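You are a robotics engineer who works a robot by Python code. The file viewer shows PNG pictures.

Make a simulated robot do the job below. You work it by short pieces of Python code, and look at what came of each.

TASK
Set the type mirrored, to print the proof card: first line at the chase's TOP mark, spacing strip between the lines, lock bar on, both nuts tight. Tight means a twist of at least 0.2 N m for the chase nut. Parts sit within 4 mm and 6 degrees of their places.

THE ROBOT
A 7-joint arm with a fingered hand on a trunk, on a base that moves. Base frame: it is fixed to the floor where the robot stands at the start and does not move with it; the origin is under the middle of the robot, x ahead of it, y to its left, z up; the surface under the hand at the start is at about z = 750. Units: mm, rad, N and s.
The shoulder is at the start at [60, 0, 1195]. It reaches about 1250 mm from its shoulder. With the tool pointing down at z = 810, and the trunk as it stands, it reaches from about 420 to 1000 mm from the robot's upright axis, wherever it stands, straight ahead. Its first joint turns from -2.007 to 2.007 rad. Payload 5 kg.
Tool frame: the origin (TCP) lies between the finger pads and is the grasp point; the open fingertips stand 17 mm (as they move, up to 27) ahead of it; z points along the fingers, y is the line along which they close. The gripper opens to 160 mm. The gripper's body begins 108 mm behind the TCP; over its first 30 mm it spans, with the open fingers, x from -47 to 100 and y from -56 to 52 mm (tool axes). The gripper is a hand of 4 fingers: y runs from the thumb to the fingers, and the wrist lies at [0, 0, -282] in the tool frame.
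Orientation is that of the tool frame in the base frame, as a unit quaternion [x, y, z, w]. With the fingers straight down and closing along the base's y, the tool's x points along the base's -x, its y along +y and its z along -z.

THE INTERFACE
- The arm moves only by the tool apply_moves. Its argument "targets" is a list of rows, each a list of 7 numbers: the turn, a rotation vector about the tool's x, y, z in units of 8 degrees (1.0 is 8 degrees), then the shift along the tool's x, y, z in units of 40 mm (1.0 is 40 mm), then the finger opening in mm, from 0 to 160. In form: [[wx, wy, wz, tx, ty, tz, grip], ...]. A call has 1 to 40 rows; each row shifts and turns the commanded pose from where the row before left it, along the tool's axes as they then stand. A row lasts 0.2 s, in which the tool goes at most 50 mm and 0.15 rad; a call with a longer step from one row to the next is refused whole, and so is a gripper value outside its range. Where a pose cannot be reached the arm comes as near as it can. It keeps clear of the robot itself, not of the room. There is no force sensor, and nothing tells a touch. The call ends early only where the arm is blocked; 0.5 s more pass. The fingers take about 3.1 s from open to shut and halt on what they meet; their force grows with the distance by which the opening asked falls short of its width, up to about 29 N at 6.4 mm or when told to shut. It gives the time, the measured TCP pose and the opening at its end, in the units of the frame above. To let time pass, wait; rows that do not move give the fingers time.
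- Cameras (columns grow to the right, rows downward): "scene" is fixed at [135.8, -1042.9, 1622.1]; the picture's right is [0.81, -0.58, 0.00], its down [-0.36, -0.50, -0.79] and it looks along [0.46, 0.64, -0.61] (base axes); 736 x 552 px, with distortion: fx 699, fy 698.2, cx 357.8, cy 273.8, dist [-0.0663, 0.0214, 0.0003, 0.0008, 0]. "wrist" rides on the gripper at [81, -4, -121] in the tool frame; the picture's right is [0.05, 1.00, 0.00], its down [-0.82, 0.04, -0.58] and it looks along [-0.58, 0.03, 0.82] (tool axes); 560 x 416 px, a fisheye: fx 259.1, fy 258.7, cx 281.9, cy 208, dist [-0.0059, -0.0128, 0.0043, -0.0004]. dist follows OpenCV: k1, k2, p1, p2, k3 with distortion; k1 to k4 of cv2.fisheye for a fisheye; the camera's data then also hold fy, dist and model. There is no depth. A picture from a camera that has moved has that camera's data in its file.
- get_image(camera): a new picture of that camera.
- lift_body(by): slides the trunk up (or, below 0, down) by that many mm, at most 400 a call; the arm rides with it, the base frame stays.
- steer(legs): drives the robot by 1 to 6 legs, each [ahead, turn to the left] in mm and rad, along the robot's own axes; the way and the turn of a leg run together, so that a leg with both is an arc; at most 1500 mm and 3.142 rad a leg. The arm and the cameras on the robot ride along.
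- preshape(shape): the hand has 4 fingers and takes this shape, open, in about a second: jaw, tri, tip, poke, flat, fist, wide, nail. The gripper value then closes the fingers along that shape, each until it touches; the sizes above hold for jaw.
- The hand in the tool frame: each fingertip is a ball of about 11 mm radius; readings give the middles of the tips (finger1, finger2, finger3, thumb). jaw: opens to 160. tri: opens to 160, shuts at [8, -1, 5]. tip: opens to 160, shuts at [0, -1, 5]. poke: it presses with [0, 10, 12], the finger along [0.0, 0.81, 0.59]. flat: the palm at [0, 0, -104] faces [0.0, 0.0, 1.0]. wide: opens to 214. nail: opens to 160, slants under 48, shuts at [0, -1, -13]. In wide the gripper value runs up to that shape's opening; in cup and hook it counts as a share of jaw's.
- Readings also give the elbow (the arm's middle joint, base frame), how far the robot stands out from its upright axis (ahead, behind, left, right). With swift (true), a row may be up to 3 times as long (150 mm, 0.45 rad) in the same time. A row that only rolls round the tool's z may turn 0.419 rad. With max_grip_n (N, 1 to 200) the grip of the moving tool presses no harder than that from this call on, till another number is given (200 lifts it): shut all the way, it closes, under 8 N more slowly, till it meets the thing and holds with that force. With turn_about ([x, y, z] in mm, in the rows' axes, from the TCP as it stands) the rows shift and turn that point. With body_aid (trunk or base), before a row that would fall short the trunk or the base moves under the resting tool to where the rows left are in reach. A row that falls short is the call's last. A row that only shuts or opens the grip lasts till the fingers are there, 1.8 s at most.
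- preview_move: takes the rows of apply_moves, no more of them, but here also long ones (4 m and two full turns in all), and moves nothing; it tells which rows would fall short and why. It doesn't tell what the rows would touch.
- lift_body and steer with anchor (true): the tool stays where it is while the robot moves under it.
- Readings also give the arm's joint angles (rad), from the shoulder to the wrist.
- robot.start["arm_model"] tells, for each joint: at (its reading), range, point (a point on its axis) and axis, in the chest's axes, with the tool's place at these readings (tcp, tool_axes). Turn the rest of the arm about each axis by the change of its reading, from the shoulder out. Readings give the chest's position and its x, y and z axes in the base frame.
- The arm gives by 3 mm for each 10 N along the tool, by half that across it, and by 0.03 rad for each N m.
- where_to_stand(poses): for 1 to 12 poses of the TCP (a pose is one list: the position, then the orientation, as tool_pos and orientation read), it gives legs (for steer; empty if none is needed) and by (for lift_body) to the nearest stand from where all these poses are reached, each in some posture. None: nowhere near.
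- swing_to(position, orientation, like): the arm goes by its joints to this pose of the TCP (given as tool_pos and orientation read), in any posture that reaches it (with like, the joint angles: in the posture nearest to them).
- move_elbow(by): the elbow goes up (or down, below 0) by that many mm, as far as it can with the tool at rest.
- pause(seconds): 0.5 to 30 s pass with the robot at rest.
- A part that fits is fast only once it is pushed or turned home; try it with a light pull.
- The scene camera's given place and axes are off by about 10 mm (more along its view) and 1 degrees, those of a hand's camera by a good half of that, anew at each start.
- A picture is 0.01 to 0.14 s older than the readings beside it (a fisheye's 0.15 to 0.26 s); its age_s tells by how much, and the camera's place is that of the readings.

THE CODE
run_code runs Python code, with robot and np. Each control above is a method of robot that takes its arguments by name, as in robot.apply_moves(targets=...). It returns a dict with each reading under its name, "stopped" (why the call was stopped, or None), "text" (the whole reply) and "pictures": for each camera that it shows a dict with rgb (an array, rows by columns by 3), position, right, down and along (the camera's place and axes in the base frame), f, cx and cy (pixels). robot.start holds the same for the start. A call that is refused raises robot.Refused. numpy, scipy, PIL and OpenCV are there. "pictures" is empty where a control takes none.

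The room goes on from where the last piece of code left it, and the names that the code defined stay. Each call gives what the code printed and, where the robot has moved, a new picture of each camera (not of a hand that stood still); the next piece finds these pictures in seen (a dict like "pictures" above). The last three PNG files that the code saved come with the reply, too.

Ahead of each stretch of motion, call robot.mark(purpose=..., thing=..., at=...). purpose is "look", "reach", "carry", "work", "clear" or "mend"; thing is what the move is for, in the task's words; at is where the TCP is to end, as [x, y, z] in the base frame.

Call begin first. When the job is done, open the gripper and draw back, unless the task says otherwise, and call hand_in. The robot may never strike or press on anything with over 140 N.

Request:
begin()

```text
The code runs in /workdir/runs/start0.
time_s: 0.0
tool_pos: [634.5, -78.8, 1014.0]
orientation: [0.0, 1.0, 0.0, -0.001]
grip_width: 159.8
shape: jaw
fingertips: [[29.8, 89.9, 7.5], [-0.6, 90.3, 6.6], [-30.2, 90.3, 7.3], [0.3, -91.4, 4.0]]
joint angles: [0.482, 0.48, 0.421, 2.012, -0.293, 0.707, -1.449]
elbow: [302.1, -108.0, 1617.7]
trunk travel left (down, up): [-550.0, 440.0]
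robot x, y, heading: [0.8, 2.4, -0.003]
stands out: [693.0, 310.0, 350.0, 350.0]
chest position: [-1.3, -0.9, 1195.3]
chest axes: [[1.0, 0.0, -0.0001], [0.0, 1.0, 0.0], [0.0001, 0.0, 1.0]]
at 0 s; pictures: scene, wrist
```

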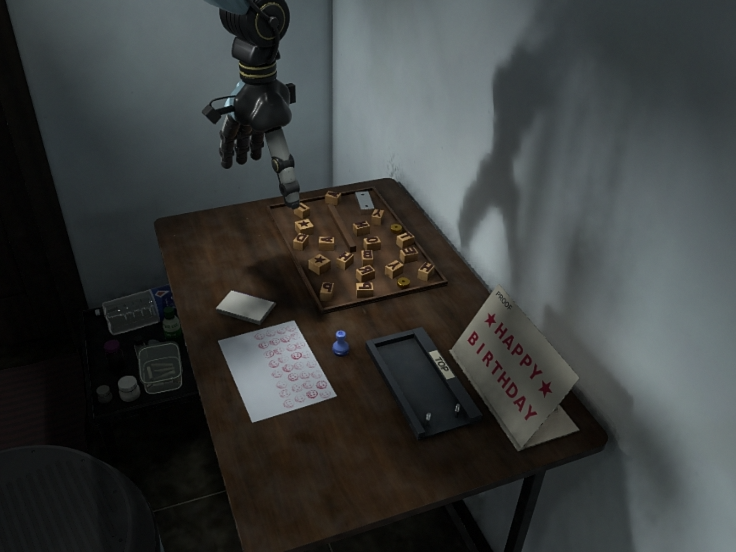

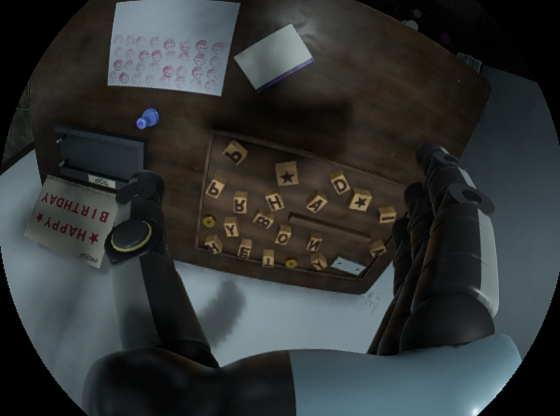

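```python
import numpy as np, cv2
from PIL import Image
print(robot.start.keys())
print({k:v for k,v in robot.start.items() if k not in('pictures',)})
for c,p in robot.start['pictures'].items():
    print(c,{k:v for k,v in p.items() if k!='rgb'})
def crop(p,box,s,name,gain=1.0,gamma=1.0):
    im=p['rgb'] if isinstance(p,dict) else p
    x0,y0,x1,y1=box
    c=im[y0:y1,x0:x1].astype(np.float32)
    c=cv2.resize(c,None,fx=s,fy=s,interpolation=cv2.INTER_CUBIC)
    c=255*np.clip(c*gain/255,0,1)**gamma
    Image.fromarray(c.astype(np.uint8)).save(name)
S0=robot.start['pictures']['scene'];W0=robot.start['pictures']['wrist']
crop(S0,(260,175,460,320),6,'a.png',1.5,0.8)
crop(S0,(350,275,600,460),5,'b.png',1.5,0.8)
crop(W0,(185,120,415,300),6,'c.png',1.5,0.8)
```

```text
dict_keys(['stopped', 'text', 'time_s', 'tool_pos', 'orientation', 'grip_width', 'shape', 'fingertips', 'joint angles', 'elbow', 'trunk travel left (down, up)', 'robot x, y, heading', 'stands out', 'chest position', 'chest axes', 'pictures', 'arm_model'])
{'stopped': None, 'text': 'time_s: 0.0\ntool_pos: [634.5, -78.8, 1014.0]\norientation: [0.0, 1.0, 0.0, -0.001]\ngrip_width: 159.8\nshape: jaw\nfingertips: [[29.8, 89.9, 7.5], [-0.6, 90.3, 6.6], [-30.2, 90.3, 7.3], [0.3, -91.4, 4.0]]\njoint angles: [0.482, 0.48, 0.421, 2.012, -0.293, 0.707, -1.449]\nelbow: [302.1, -108.0, 1617.7]\ntrunk travel left (down, up): [-550.0, 440.0]\nrobot x, y, heading: [0.8, 2.4, -0.003]\nstands out: [693.0, 310.0, 350.0, 350.0]\nchest position: [-1.3, -0.9, 1195.3]\nchest axes: [[1.0, 0.0, -0.0001], [0.0, 1.0, 0.0], [0.0001, 0.0, 1.0]]', 'time_s': 0.0, 'tool_pos': [634.5, -78.8, 1014.0], 'orientation': [0.0, 1.0, 0.0, -0.001], 'grip_width': 159.8, 'shape': 'jaw', 'fingertips': [[29.8, 89.9, 7.5], [-0.6, 90.3, 6.6], [-30.2, 90.3, 7.3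], [0.3, -91.4, 4.0]], 'joint angles': [0.482, 0.48, 0.421, 2.012, -0.293, 0.707, -1.449], 'elbow': [302.1, -108.0, 1617.7], 'trunk travel left (down, up)': [-550.0, 440.0], 'robot x, y, heading': [0.8, 2.4, -0.003], 'stands out': [693.0, 310.0, 350.0, 350.0], 'chest position': [-1.3, -0.9, 1195.3], 'chest axes': [[1.0, 0.0, -0.0001], [0.0, 1.0, 0.0], [0.0001, 0.0, 1.0]], 'arm_model': {'at': [0.48171, 0.48066, 0.42062, 2.01271, -0.29391, 0.70616, -1.44862], 'range': [[-1.95477, 1.95477], [-0.31416, 2.70526], [-2.56563, 2.56563], [0.03491, 2.56563], [-2.86234, 2.86234], [-2.00713, 2.00713], [-3.00197, 3.00197]], 'point': [[59.9, 0.0, -99.9], [59.9, 0.0, 0.1], [121.3, -32.1, 132.9], [303.6, -107.5, 424.5], [431.3, -104.4, 339.1], [633.2, -79.4, 100.8], [633.2, -79.3, 30.8]], 'axis': [[0.0001, 0.0, -1.0], [0.4632, 0.8862, 0.0], [0.4097, -0.2142, 0.8867], [0.1021, 0.9767, 0.1888], [0.6442, 0.0797, -0.7607], [-0.1219, 0.9925, 0.0008], [0.0001, 0.0008, -1.0]], 'slides': [False, False, False, False, False, False, False], 'tcp': [633.2, -79.1, -180.9], 'tool_axes': [[-1.0, -0.0001, -0.0001], [-0.0001, 1.0, 0.0008], [0.0001, 0.0008, -1.0]]}}
scene {'position': array([  135.8, -1042.9,  1622.1]), 'right': array([ 0.8145, -0.5801,  0.    ]), 'down': array([-0.3558, -0.4996, -0.7898]), 'along': array([ 0.4582,  0.6433, -0.6134]), 'f': 699.0, 'cx': 357.8, 'cy': 273.8, 'fy': 698.2, 'dist': array([-0.0663,  0.0214,  0.0003,  0.0008,  0.    ]), 'model': 'radial', 'age_s': 0.038}
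wrist {'position': array([ 554.1,  -83.5, 1135.3]), 'right': array([-0.0518,  0.9987,  0.0017]), 'down': array([0.8151, 0.0413, 0.5778]), 'along': array([ 0.577 ,  0.0313, -0.8162]), 'f': 259.1, 'cx': 281.9, 'cy': 208.0, 'fy': 258.7, 'dist': array([-0.0059, -0.0128,  0.0043, -0.0004]), 'model': 'fisheye', 'age_s': 0.187}
at 0 s; pictures: a.png, b.png, c.png
```

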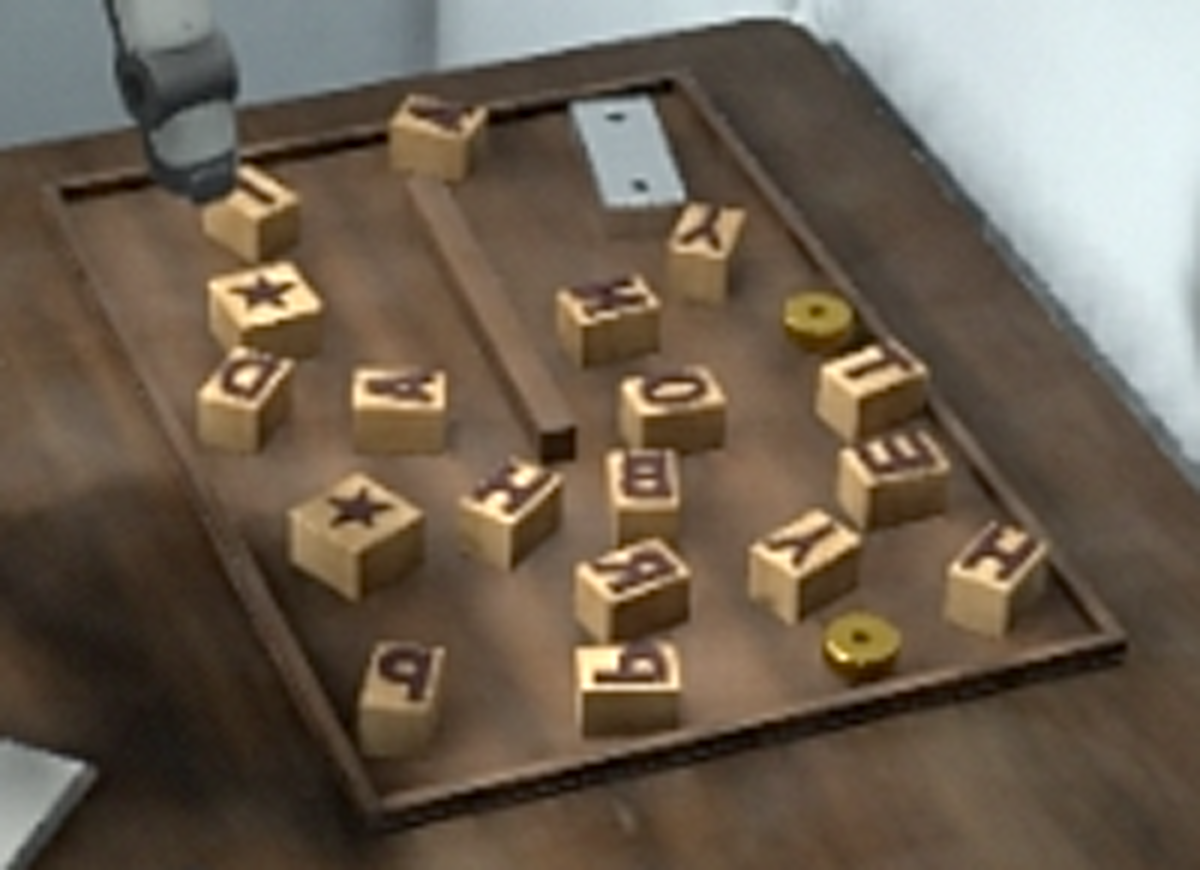

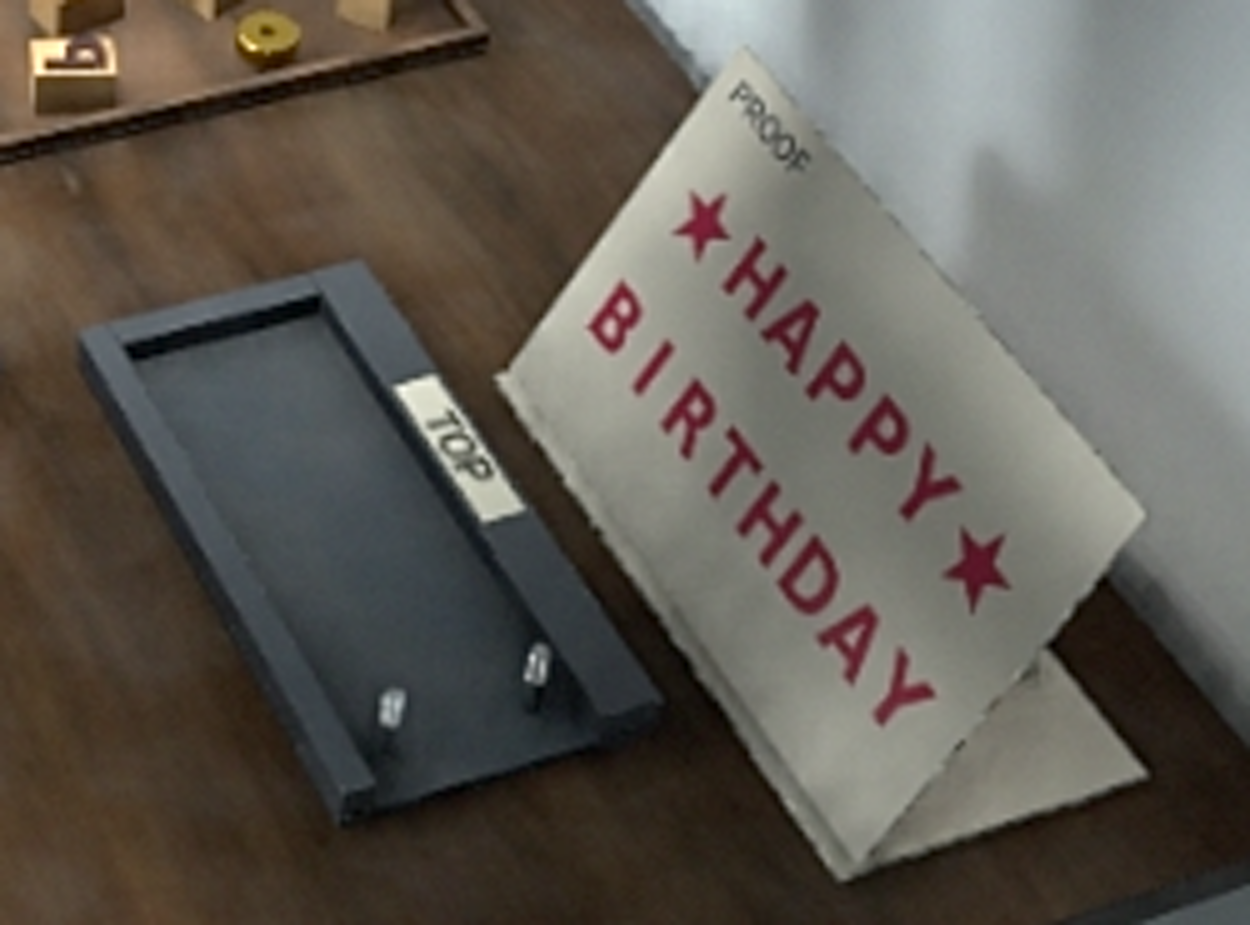

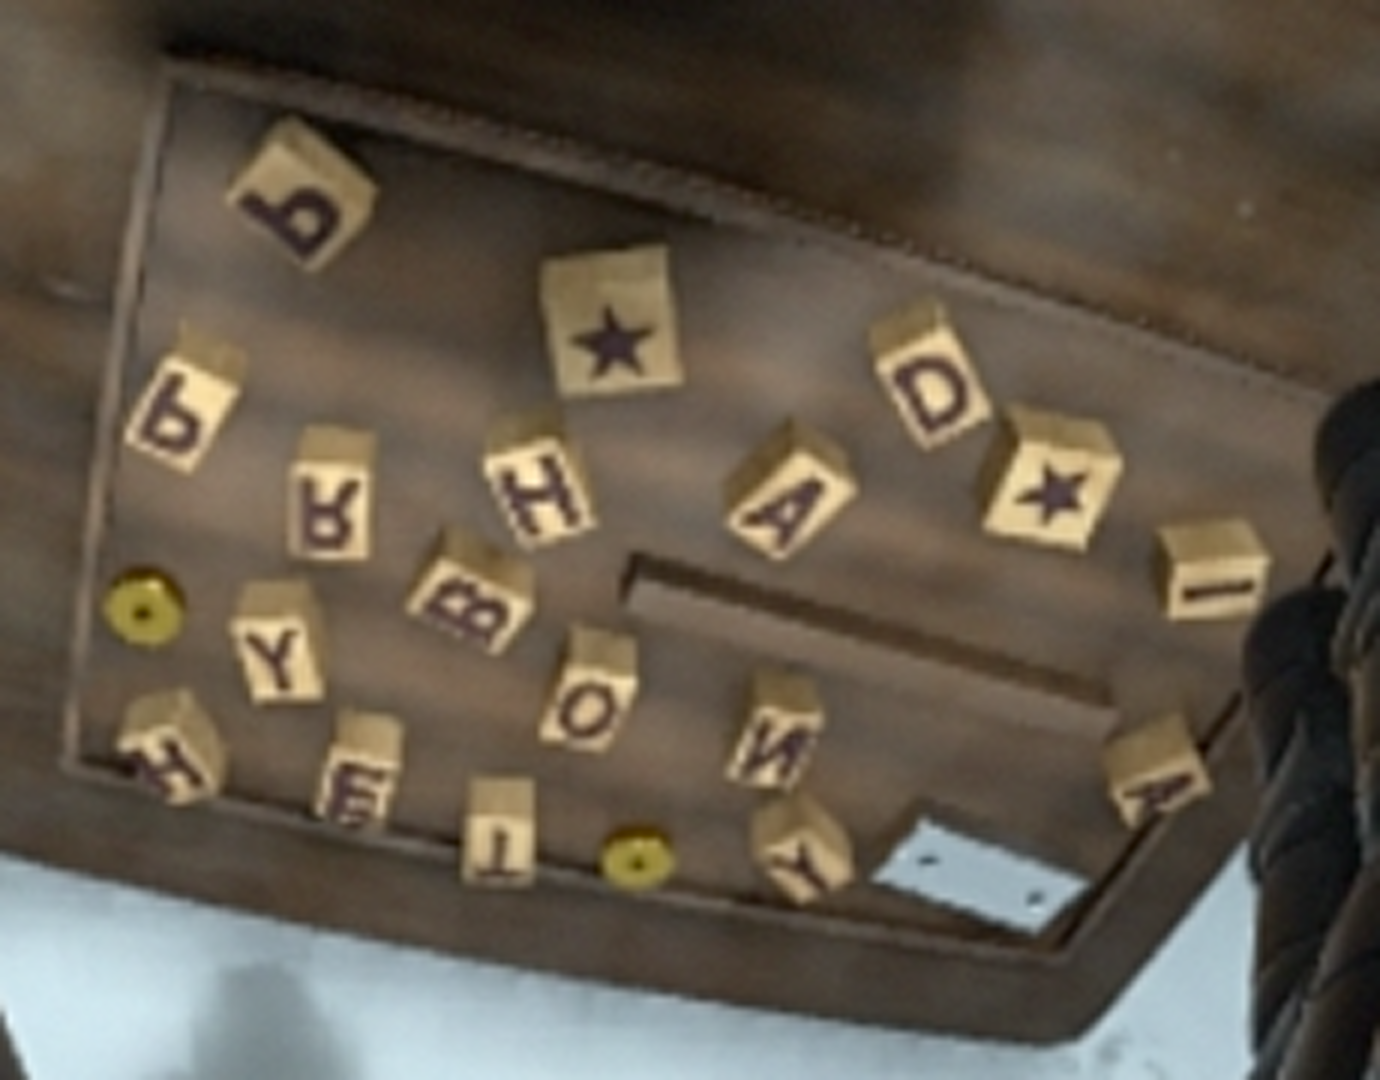

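```python
from scipy.spatial.transform import Rotation as Rot
from scipy.optimize import least_squares
def camR(p): 
    M=np.array([p['right'],p['down'],p['along']],float)
    U,_,Vt=np.linalg.svd(M); return U@Vt
def proj(p,X):
    X=np.asarray(X,float); sh=X.shape[:-1]
    c=(X.reshape(-1,3)-np.array(p['position']))@camR(p).T
    d=p['dist']
    if p['model']=='fisheye':
        r=np.hypot(c[:,0],c[:,1])+1e-12; th=np.arctan2(r,c[:,2])
        td=th*(1+d[0]*th**2+d[1]*th**4+d[2]*th**6+d[3]*th**8)
        x=c[:,0]/r*td;y=c[:,1]/r*td
    else:
        a=c[:,0]/c[:,2];b=c[:,1]/c[:,2];r2=a*a+b*b
        k=1+d[0]*r2+d[1]*r2**2+d[4]*r2**3
        x=a*k+2*d[2]*a*b+d[3]*(r2+2*a*a); y=b*k+d[2]*(r2+2*b*b)+2*d[3]*a*b
    return np.stack([p['f']*x+p['cx'],p['fy']*y+p['cy']],-1).reshape(sh+(2,))
def ray(p,uv):
    uv=np.asarray(uv,float).reshape(-1,2)
    x=(uv[:,0]-p['cx'])/p['f'];y=(uv[:,1]-p['cy'])/p['fy'];d=p['dist']
    if p['model']=='fisheye':
        td=np.hypot(x,y)+1e-12;th=td.copy()
        for i in range(30): th=td/(1+d[0]*th**2+d[1]*th**4+d[2]*th**6+d[3]*th**8)
        c=np.stack([x/td*np.sin(th),y/td*np.sin(th),np.cos(th)],-1)
    else:
        a=x.copy();b=y.copy()
        for i in range(30):
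            r2=a*a+b*b;k=1+d[0]*r2+d[1]*r2**2+d[4]*r2**3
            a,b=(x-2*d[2]*a*b-d[3]*(r2+2*a*a))/k,(y-d[2]*(r2+2*b*b)-2*d[3]*a*b)/k
        c=np.stack([a,b,np.ones_like(a)],-1);c/=np.linalg.norm(c,axis=1,keepdims=True)
    return c@camR(p)
def onz(p,uv,z):
    r=ray(p,uv);o=np.array(p['position'])
    return o+r*((z-o[2])/r[:,2])[:,None]
def tri(obs):
    A=np.zeros((3,3));b=np.zeros(3)
    for p,uv in obs:
        r=ray(p,uv)[0];M=np.eye(3)-np.outer(r,r);A+=M;b+=M@np.array(p['position'])
    X=np.linalg.solve(A,b)
    return X,[np.round(proj(p,X)-uv,1) for p,uv in obs]
def ortho(p,xr,yr,z,s=3,name=None,gain=1.5,gamma=.8,grid=20):
    # picture: up=+x, left=+y
    xs=np.arange(xr[1],xr[0],-1/s);ys=np.arange(yr[1],yr[0],-1/s)
    X,Y=np.meshgrid(xs,ys,indexing='ij')
    uv=proj(p,np.stack([X,Y,np.full_like(X,z)],-1)).astype(np.float32)
    im=cv2.remap(p['rgb'].astype(np.float32),uv[...,0],uv[...,1],cv2.INTER_CUBIC)
    im=(255*np.clip(im*gain/255,0,1)**gamma).astype(np.uint8)
    if grid:
        ov=im.copy()
        for x in range(int(np.ceil(xr[0]/grid))*grid,int(xr[1]),grid):
            r=int(round((xr[1]-x)*s));cv2.line(ov,(0,r),(im.shape[1],r),(0,255,255),1);cv2.putText(im,str(x),(2,r-2),0,.4,(255,255,0),1);cv2.putText(ov,str(x),(2,r-2),0,.4,(255,255,0),1)
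        for y in range(int(np.ceil(yr[0]/grid))*grid,int(yr[1]),grid):
            c=int(round((yr[1]-y)*s));cv2.line(ov,(c,0),(c,im.shape[0]),(0,255,255),1);cv2.putText(im,str(y),(c+2,12),0,.4,(255,255,0),1);cv2.putText(ov,str(y),(c+2,12),0,.4,(255,255,0),1)
        im=cv2.addWeighted(im,.75,ov,.25,0)
    if name: Image.fromarray(im).save(name)
    return im
def sa(u,v): return np.array([260+(u+.5)/6-.5,175+(v+.5)/6-.5])
def sb(u,v): return np.array([350+(u+.5)/5-.5,275+(v+.5)/5-.5])
def wc(u,v): return np.array([185+(u+.5)/6-.5,120+(v+.5)/6-.5])
pairs={'star1':((358,508),(612,345)),'star2':((265,293),(1050,495)),'nut1':((860,636),(143,611)),'nut2':((817,311),(637,862)),'O':((672,388),(588,712)),'hole1':((640,186),(929,860)),'hole2':((617,117),(1036,898)),'trayc1':((372,808),(170,62)),'trayc2':((1122,638),(68,768)),'trayc3':((685,70),(1060,960)),'strip':((556,428),(625,598))}
for k,(a,b) in pairs.items():
    X,e=tri([(S0,sa(*a)),(W0,wc(*b))]);print(k,X.round(1),e)
ortho(S0,(480,1000),(-560,380),765,1.5,'a.png',grid=50);ortho(W0,(480,1000),(-560,380),765,1.5,'b.png',grid=50)
```

```text
star1 [742.3 -64.6 772.8] [array([ 2.6, -2. ]), array([ 0.7, -4.1])]
star2 [783.4  63.5 774.6] [array([ 1.8, -1.6]), array([ 0.5, -3. ])]
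nut1 [ 848.4 -205.1  760.6] [array([ 2.2, -2.6]), array([ 0.2, -3.6])]
nut2 [953.8 -43.8 760.6] [array([ 1.2, -2.2]), array([-0.2, -2.6])]
O [872.9 -65.  771.2] [array([ 1.7, -2.4]), array([ 0. , -3.4])]
hole1 [948.1  59.9 763.4] [array([ 1.1, -2. ]), array([-0.2, -2.4])]
hole2 [969.9 105.9 763.4] [array([ 0.9, -1.8]), array([-0.3, -2.1])]
trayc1 [ 672.4 -181.5  754.5] [array([ 3.3, -2. ]), array([ 1.1, -4.6])]
trayc2 [ 928.8 -246.   750.6] [array([ 2.1, -3.2]), array([-0. , -3.6])]
trayc3 [1022.   132.4  753. ] [array([ 0.5, -1.4]), array([-0.2, -1.4])]
strip [830.1 -55.9 766.5] [array([ 2.2, -2.5]), array([ 0.2, -4. ])]
at 0 s; pictures: a.png, b.png
```

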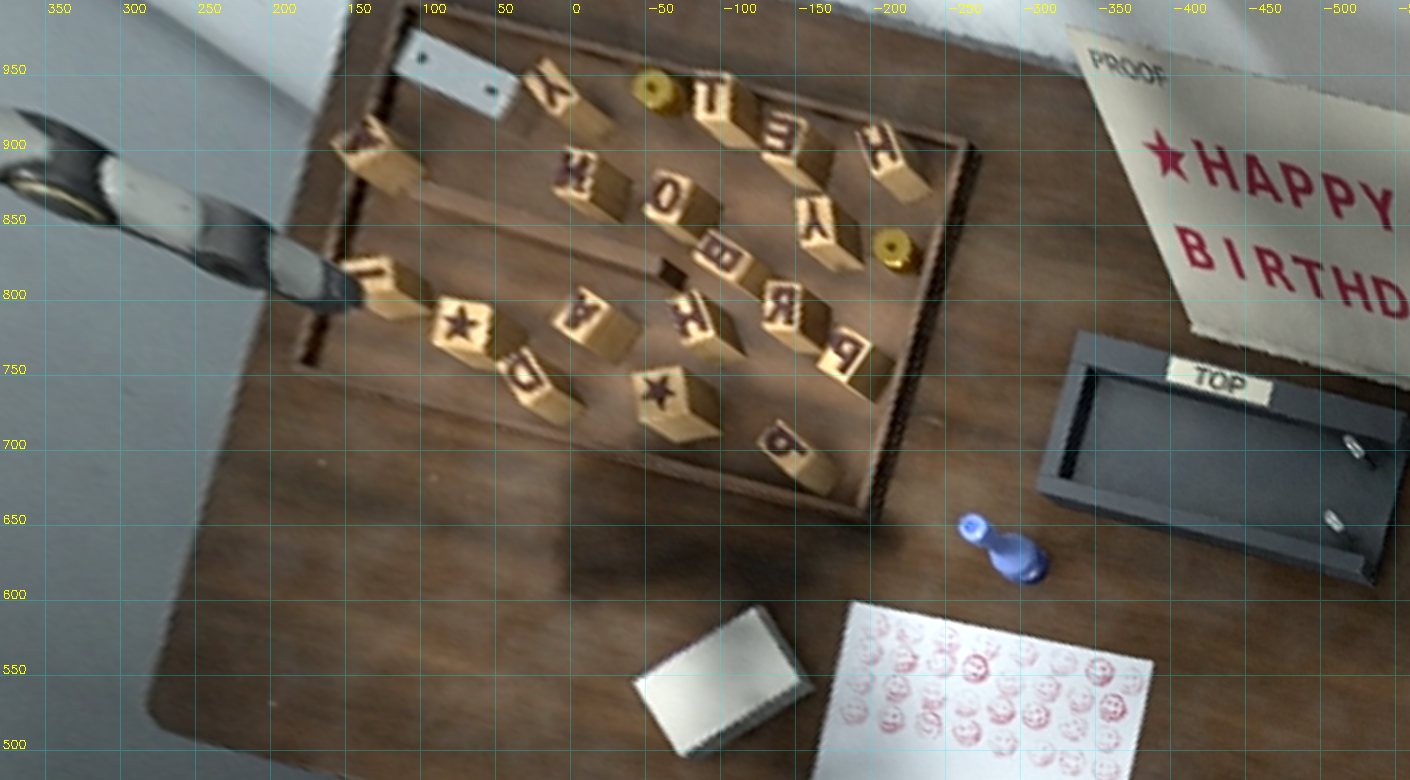

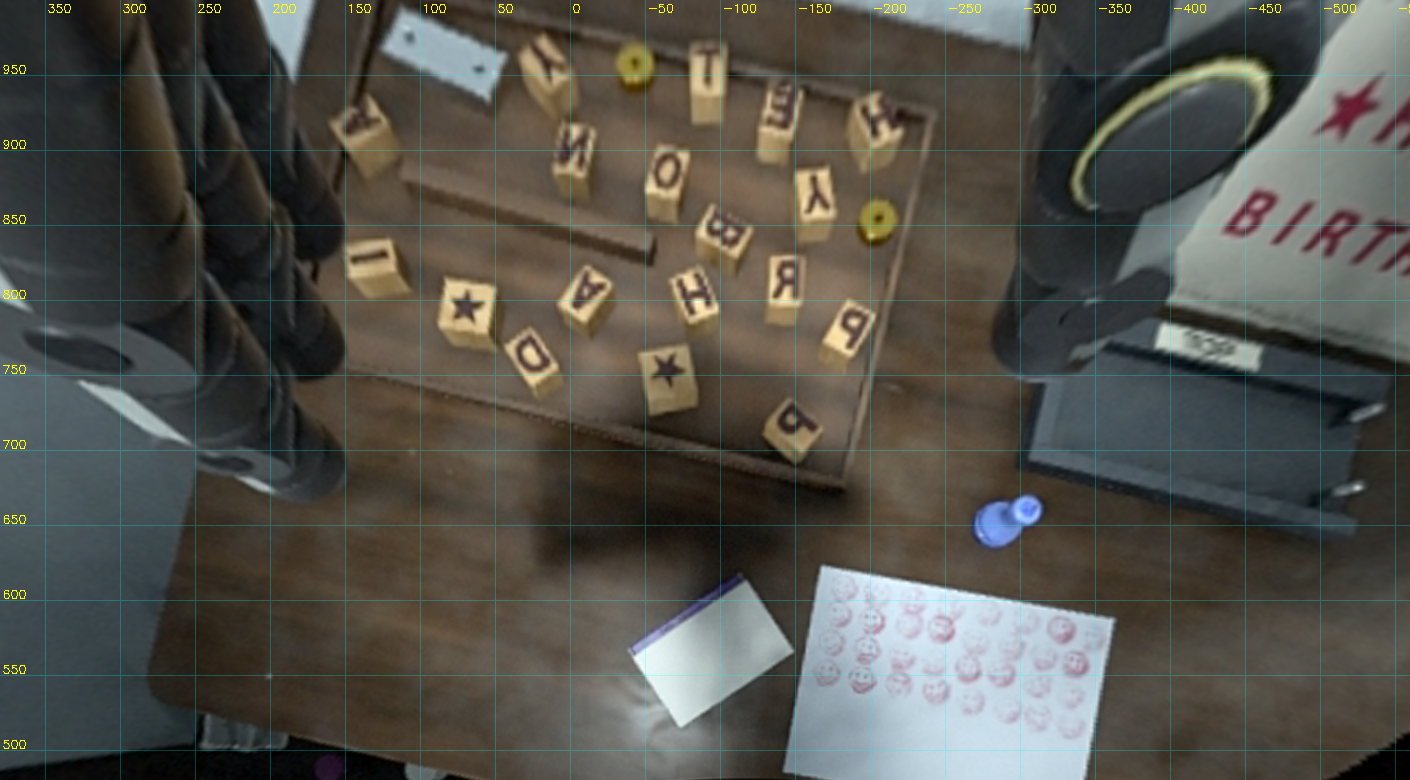

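```python
crop(W0,(10,105,180,285),7,'a.png',1.8,0.8)
crop(S0,(355,315,495,450),9,'b.png',2.2,0.8)
crop(S0,(180,0,420,230),5,'c.png',1.8,0.7)
S1=robot.get_image(camera='scene')['pictures']['scene']
print(np.abs(S1['rgb'].astype(float)-S0['rgb']).mean())
```

```text
0.7991181605755093
at 0 s; pictures: a.png, b.png, c.png
```

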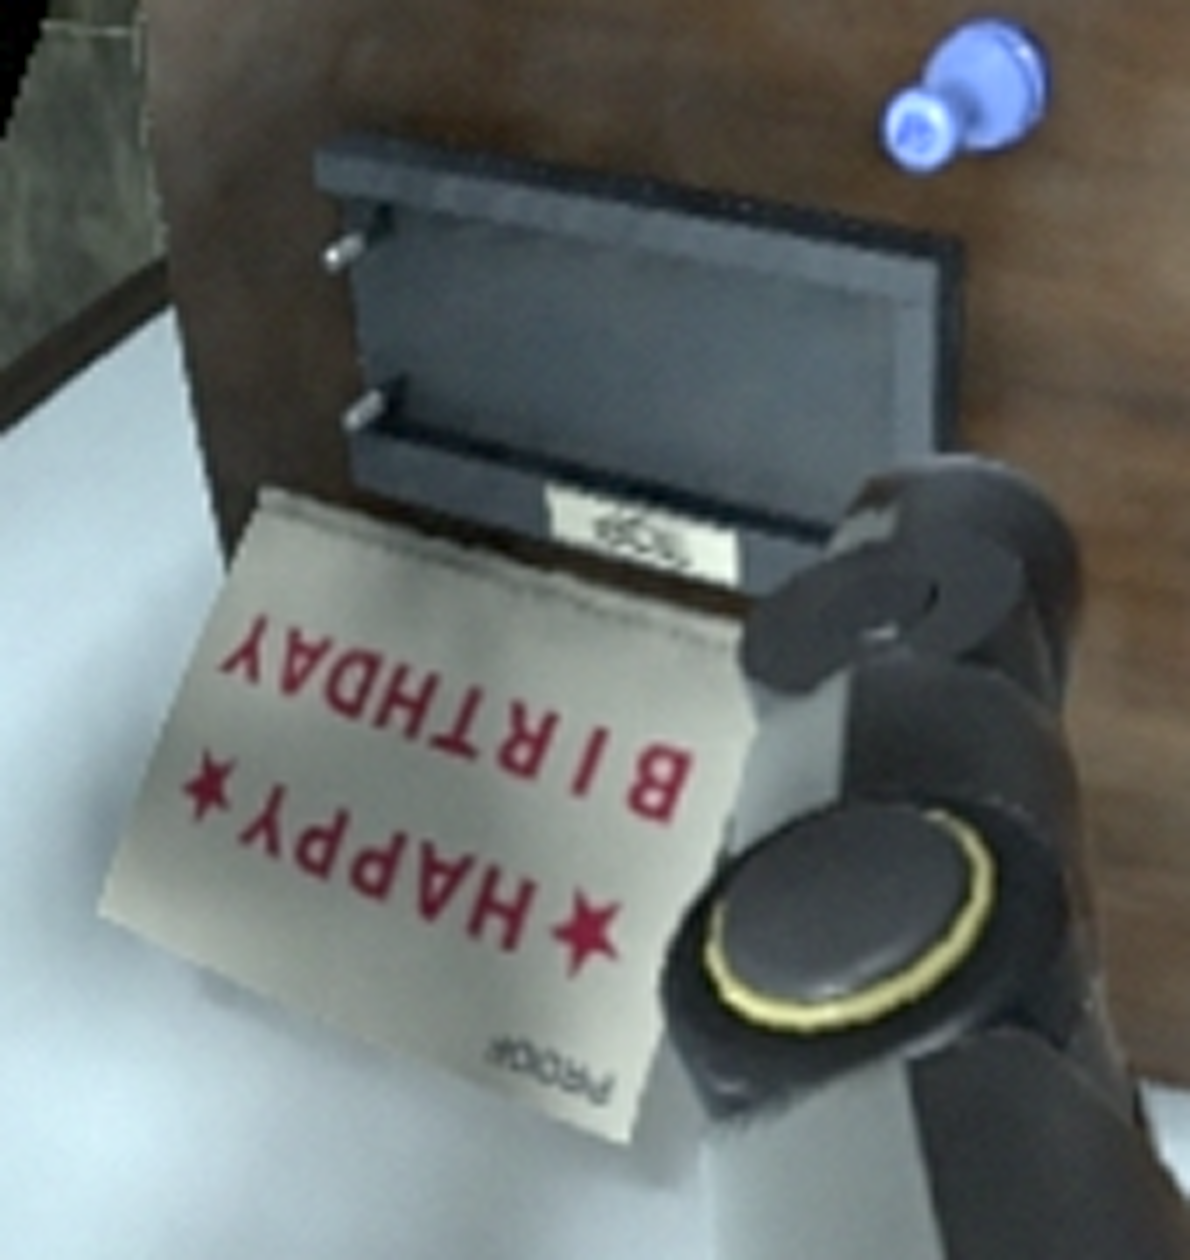

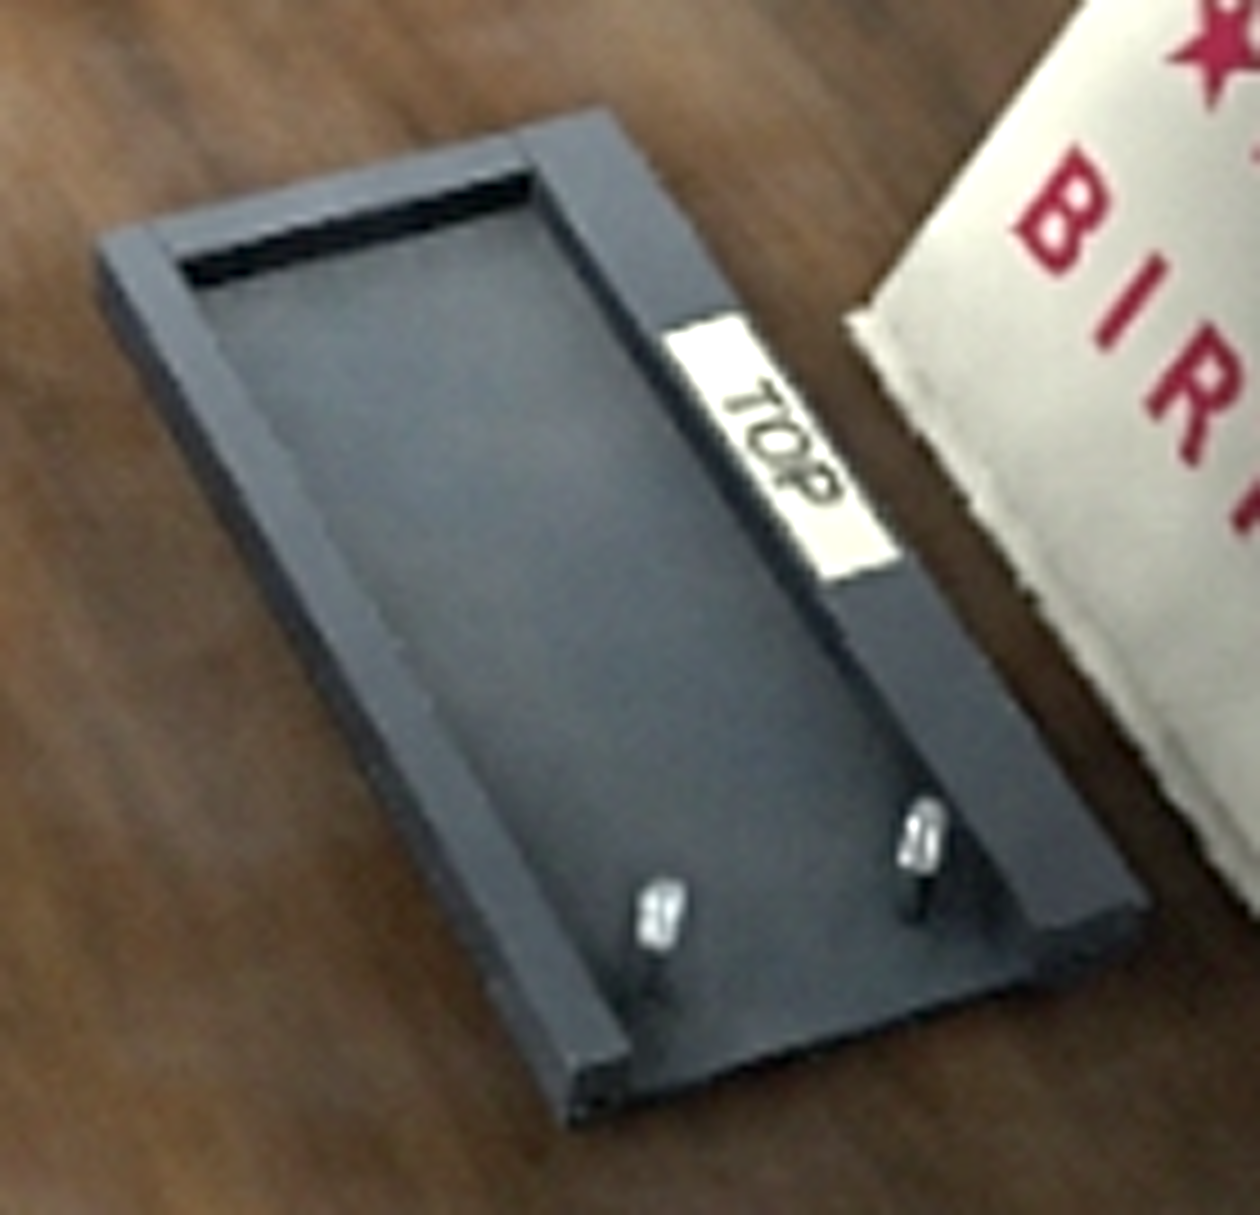

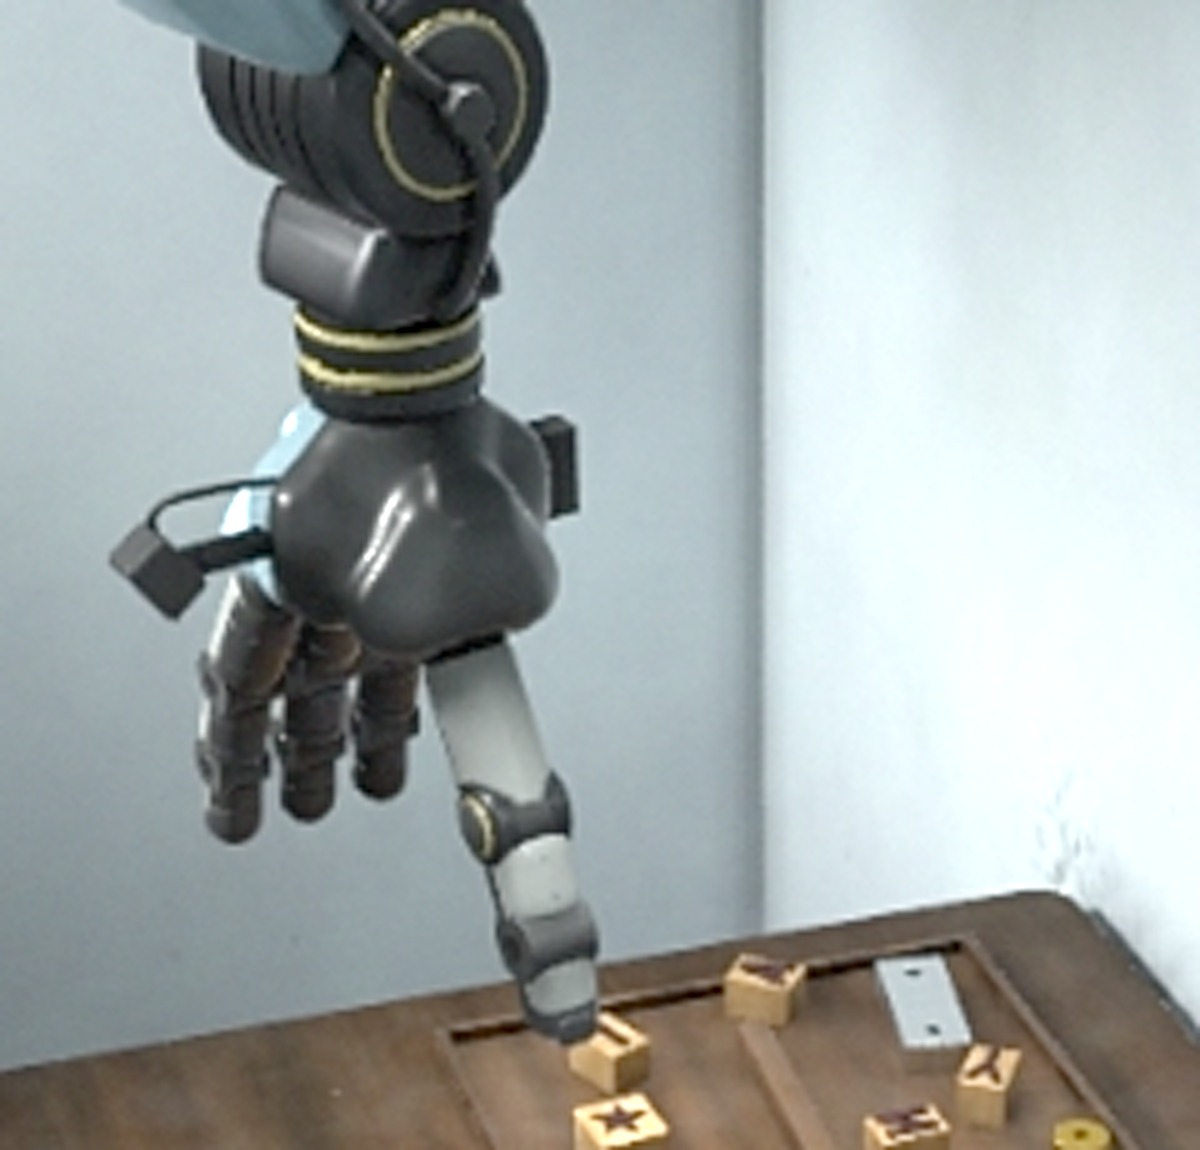

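```python
def cc(box,s): return lambda u,v: np.array([box[0]+(u+.5)/s-.5,box[1]+(v+.5)/s-.5])
w2=cc((10,105),7); s2=cc((355,315),9)
PT={k:[('S',sa(*a)),('W0',wc(*b))] for k,(a,b) in pairs.items()}
PT.update({
'ch_BL':[('S',s2(95,243)),('W0',w2(937,262))],
'ch_BR':[('S',s2(570,1068)),('W0',w2(314,151))],
'ch_BRi':[('S',s2(628,1050)),('W0',w2(320,188))],
'ch_TRi':[('S',s2(1037,930)),('W0',w2(346,432))],
'ch_TR':[('S',s2(1150,900)),('W0',w2(355,480))],
'ch_BLi':[('S',s2(177,263)),('W0',w2(895,305))],
'lab1':[('S',s2(663,333)),('W0',w2(735,531))],
'lab2':[('S',s2(738,312)),('W0',w2(738,586))],
'lab3':[('S',s2(901,560)),('W0',w2(553,534))],
'lab4':[('S',s2(825,583)),('W0',w2(546,485))],
'studB':[('S',s2(664,890)),('W0',w2(333,260))],
'studT':[('S',s2(927,808)),('W0',w2(354,418))],
'cardTL':[('S',sb(745,47)),('W0',w2(630,1146))],
'cardTR':[('S',sb(1145,515)),('W0',w2(99,914))],
'cardBR':[('S',sb(842,880)),('W0',w2(260,487))],
'cstarL':[('S',sb(703,225)),('W0',w2(588,930))],
'cstarR':[('S',sb(978,570)),('W0',w2(208,788))],
'stamp':[('S',np.array([340.5,334.])),('W0',w2(920,130))],
'pap1':[('S',np.array([294,320.5])),('W0',np.array([222,95.5]))],
'pap2':[('S',np.array([336,396.])),('W0',np.array([107.5,86]))],
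})
def adj(p,v):
    q=dict(p);R=Rot.from_rotvec(v[3:]).as_matrix()
    q['position']=np.array(p['position'])+v[:3]
    for k in('right','down','along'): q[k]=R@np.array(p[k])
    return q
keys=list(PT)
X0=np.array([tri([({'S':S0,'W0':W0}[c],uv) for c,uv in PT[k]])[0] for k in keys])
def res(x):
    cams={'S':adj(S0,x[:6]),'W0':adj(W0,x[6:12])};X=x[12:].reshape(-1,3);r=[]
    for i,k in enumerate(keys):
        for c,uv in PT[k]: r+=list((proj(cams[c],X[i])-uv)/.5)
    r+=list(x[:3]/8)+list(x[3:6]/.012)+list(x[6:9]/4)+list(x[9:12]/.007)
    I=keys.index
    for g in (['pap1','pap2'],['trayc1','trayc2','trayc3'],['star1','star2','O'],['ch_BL','ch_BR','ch_BRi','ch_TRi','ch_TR','ch_BLi','lab1','lab2','lab3','lab4'],['nut1','nut2']):
        z=X[[I(k) for k in g],2];r+=list((z-z.mean())/.3)
    r.append((X[I('pap1'),2]-750)/3)
    return np.array(r)
o=least_squares(res,np.r_[np.zeros(12),X0.ravel()],loss='soft_l1')
print(o.x[:12].round(3),o.cost)
for k,X in zip(keys,o.x[12:].reshape(-1,3)): print(k,X.round(1))
Sc=adj(S0,o.x[:6]);W0c=adj(W0,o.x[6:12])
print('back edge',onz(Sc,[[400,183],[440,232],[470,268],[590,415],[606,437]],750).round())
robot.mark(purpose='reach',thing='star type block',at=[742,-65,775])
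r=robot.preshape(shape='tip');print(r['text'])
```

```text
[ 1.2388e+01  6.4900e-01  2.8200e-01 -3.0000e-03 -9.0000e-03  5.0000e-03
 -1.8510e+00 -1.6200e-01  2.2730e+00  0.0000e+00 -4.0000e-03 -1.3000e-02] 14.490127421852257
star1 [749.2 -67.9 776.8]
star2 [792.1  61.6 776.8]
nut1 [ 854.  -209.8  766.4]
nut2 [960.7 -48.5 766.4]
O [879.5 -69.3 776.8]
hole1 [956.5  56.3 767.8]
hole2 [978.6 102.6 767.9]
trayc1 [ 678.3 -184.9  758.7]
trayc2 [ 933.  -251.6  758.7]
trayc3 [1030.1  128.1  758.7]
strip [837.4 -59.6 770.9]
ch_BL [ 691.1 -308.6  765.7]
ch_BR [ 637.3 -524.5  765.8]
ch_BRi [ 648.3 -526.9  765.7]
ch_TRi [ 725.2 -547.5  765.7]
ch_TR [ 745.3 -554.   765.7]
ch_BLi [ 701.3 -322.8  765.7]
lab1 [ 765.9 -393.9  765.8]
lab2 [ 782.5 -397.8  765.8]
lab3 [ 764.6 -466.   765.8]
lab4 [ 748.8 -462.3  765.8]
studB [ 667.1 -511.9  780.1]
studT [ 717.  -524.2  780.5]
cardTL [ 891.2 -420.1  879.7]
cardTR [ 831.4 -649.2  880.4]
cardBR [ 752.5 -630.5  748.8]
cstarL [ 854.7 -445.3  834.4]
cstarR [ 813.  -610.9  834.6]
stamp [ 650.3 -291.1  791.5]
pap1 [ 625.2 -170.7  748.8]
pap2 [ 585.7 -375.6  748.8]
back edge [[1103.  117.  750.]
 [1044. -103.  750.]
 [1009. -239.  750.]
 [ 901. -648.  750.]
 [ 886. -693.  750.]]
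time_s: 0.9
tool_pos: [634.5, -78.8, 1014.0]
orientation: [0.0, 1.0, 0.0, -0.001]
grip_width: 159.8
shape: tip
fingertips: [[30.2, 122.2, -12.1], [-0.6, 90.3, 6.6], [-30.3, 122.0, -11.3], [0.5, -93.2, 4.0]]
joint angles: [0.482, 0.48, 0.421, 2.012, -0.293, 0.707, -1.449]
elbow: [302.1, -108.0, 1617.7]
trunk travel left (down, up): [-550.0, 440.0]
robot x, y, heading: [0.8, 2.4, -0.003]
stands out: [693.0, 310.0, 350.0, 350.0]
chest position: [-1.3, -0.9, 1195.3]
chest axes: [[1.0, 0.0, -0.0001], [0.0, 1.0, 0.0], [0.0001, 0.0, 1.0]]
at 1 s; pictures: scene, wrist
```

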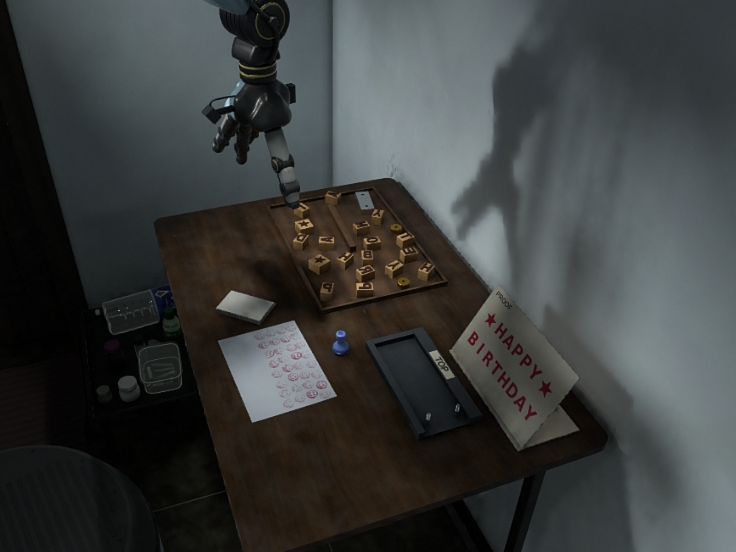

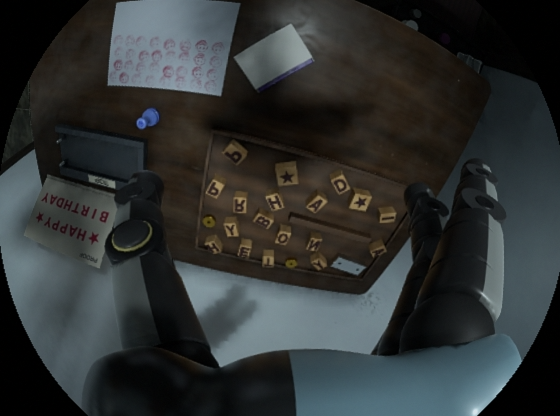

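```python
from scipy.spatial.transform import Slerp
def Rdown(psi,tilt=0.,pitch=0.):
    # psi: heading of tool y (deg); tilt>0 lifts the finger side; pitch>0 leans the wrist toward tool +x
    a=np.radians(psi);y=np.array([np.cos(a),np.sin(a),0]);z=np.array([0,0,-1.]);x=np.cross(y,z)
    return np.c_[x,y,z]@Rot.from_euler('y',-pitch,degrees=True).as_matrix()@Rot.from_euler('x',-tilt,degrees=True).as_matrix()
def poseof(r): return np.array(r['tool_pos'],float),Rot.from_quat(r['orientation']).as_matrix()
def rows_from(p,R,poses):
    rows=[]
    for q,Q,g in poses:
        w=Rot.from_matrix(R.T@Q).as_rotvec();t=R.T@(q-p)
        rows.append([*(np.degrees(w)/8),*(t/40),float(g)]);p,R=q,Q
    return [[float(v) for v in r] for r in rows]
p0,R0=poseof(r)
print(Rdown(90,5).round(2))
test=rows_from(p0,R0,[(p0+[100,50,-50],Rdown(30),160)])
pv=robot.preview_move(targets=test);print(pv)
help(robot.apply_moves)
```

```text
[[-1.    0.    0.  ]
 [ 0.    1.    0.09]
 [ 0.    0.09 -1.  ]]
{'stopped': None, 'text': 'every row is in reach\nfingertips at the last pose, as now bent (base frame): [[824.0, 58.0, 976.0], [811.0, 16.0, 957.0], [854.0, 6.0, 976.0], [653.0, -76.0, 960.0]]', 'every row is in reach': '', 'fingertips at the last pose, as now bent (base frame)': [[824.0, 58.0, 976.0], [811.0, 16.0, 957.0], [854.0, 6.0, 976.0], [653.0, -76.0, 960.0]], 'pictures': {}}
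Help on function call in module __main__:

call(**given)
at 1 s; pictures: scene, wrist
```

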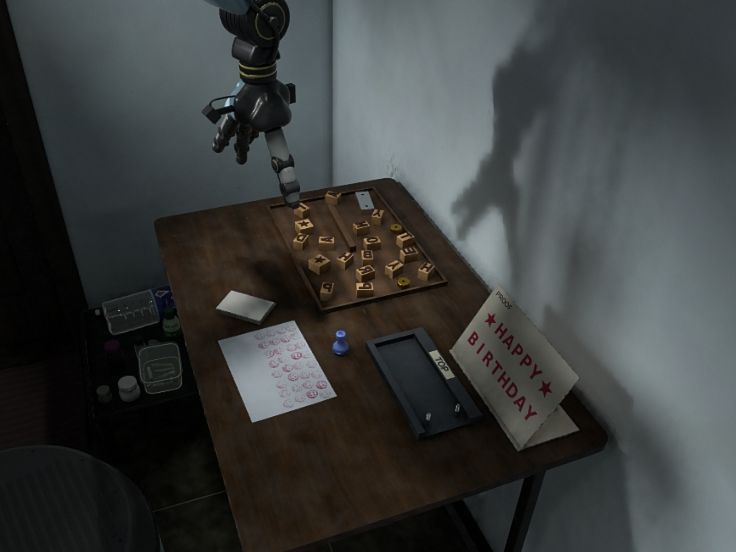

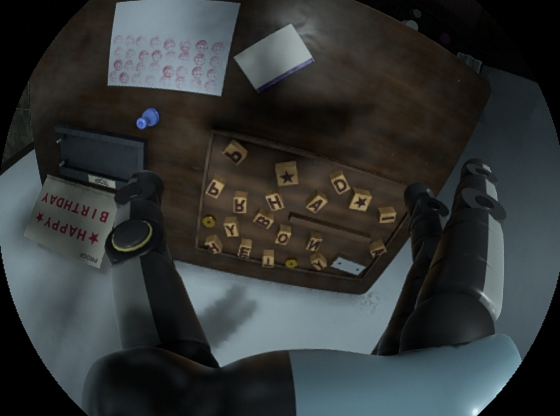

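```python
LOG=[]   # (name, reading, pictures)
ST={'p':p0.copy(),'R':Rdown(90),'g':160.}
def snap(name,r):
    pics={c:robot.get_image(camera=c)['pictures'][c] for c in('wrist','scene')}
    LOG.append((name,r,pics));PIC[name]=dict(pics,r=r);return pics
PIC={'start':{'wrist':W0,'scene':S0,'r':robot.start}}
def psi_of(R): return np.degrees(np.arctan2(R[1,1],R[0,1]))
def show(r):
    p,R=poseof(r)
    print('t',r['time_s'],'pos',p,'err',(p-ST['p']).round(1),'rerr',np.degrees(Rot.from_matrix(R@ST['R'].T).as_rotvec()).round(2),'psi',round(psi_of(R),1),'g',r['grip_width'],'stop',r['stopped'],'\n tips',r['fingertips'],'q',r['joint angles'])
def run(poses,**kw):
    rows=rows_from(ST['p'],ST['R'],poses)
    r=None
    for i in range(0,len(rows),40):
        r=robot.apply_moves(targets=rows[i:i+40],**kw)
        if r['stopped']:
            print('STOPPED',r['text']);ST['p'],ST['R']=poseof(r);ST['g']=poses[-1][2];return r
    ST['p'],ST['R'],ST['g']=np.array(poses[-1][0],float),poses[-1][1],poses[-1][2]
    return r
def line(q,Q=None,g=None,step=35.,n=None,frm=None,ease=True):
    p,R,g0=frm if frm is not None else (ST['p'],ST['R'],ST['g'])
    Q=R if Q is None else Q; g=g0 if g is None else g; q=np.array(q,float)
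    w=Rot.from_matrix(R.T@Q).as_rotvec()
    k=1.5 if ease else 1.
    n=n or max(1,int(np.ceil(k*np.linalg.norm(q-p)/step)),int(np.ceil(k*np.linalg.norm(w)/.14)))
    out=[]
    for i in range(1,n+1):
        u=i/n;u=u*u*(3-2*u) if ease else u
        out.append((p+(q-p)*u,R@Rot.from_rotvec(w*u).as_matrix(),g))
    return out
robot.mark(purpose='reach',thing='star type block',at=[792,62,778])
r=robot.preshape(shape='nail');print(r['fingertips'])
r=run(line([740,5,915],Rdown(88),90,step=40));show(r);snap('m1',r)
r=run(line([790,60,840],Rdown(87),44,step=25));show(r);snap('h1',r)
crop(PIC['h1']['wrist'],(130,60,430,330),4,'a.png',1.6,.8)
crop(PIC['h1']['scene'],(230,60,400,260),6,'b.png',1.6,.7)
crop(PIC['m1']['wrist'],(0,0,560,416),2.5,'c.png',1.6,.8)
```

```text
[[30.1, 125.2, -15.0], [-0.6, 90.3, 6.6], [-29.7, 125.3, -15.4], [0.5, -93.2, 4.0]]
t 3.7 pos [736.9   5.8 914.5] err [-3.1  0.8 -0.5] rerr [-0.11  0.23  0.17] psi 88.2 g 86.2 stop None 
 tips [[30.1, 123.4, -13.5], [-0.7, 48.0, 5.8], [-30.5, 123.2, -13.6], [-0.2, -60.0, 4.1]] q [0.241, 0.761, 0.339, 1.761, -0.37, 0.686, -1.236]
t 5.6 pos [788.9  58.6 840.7] err [-1.1 -1.4  0.7] rerr [ 0.11 -0.12  0.02] psi 87.0 g 42.3 stop None 
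 tips [[30.4, 123.7, -12.7], [-0.2, 32.3, -12.3], [-29.9, 123.4, -13.6], [-0.2, -35.4, -14.0]] q [0.124, 0.937, 0.298, 1.59, -0.387, 0.672, -1.154]
at 6 s; pictures: scene, wrist, a.png, b.png, c.png
```

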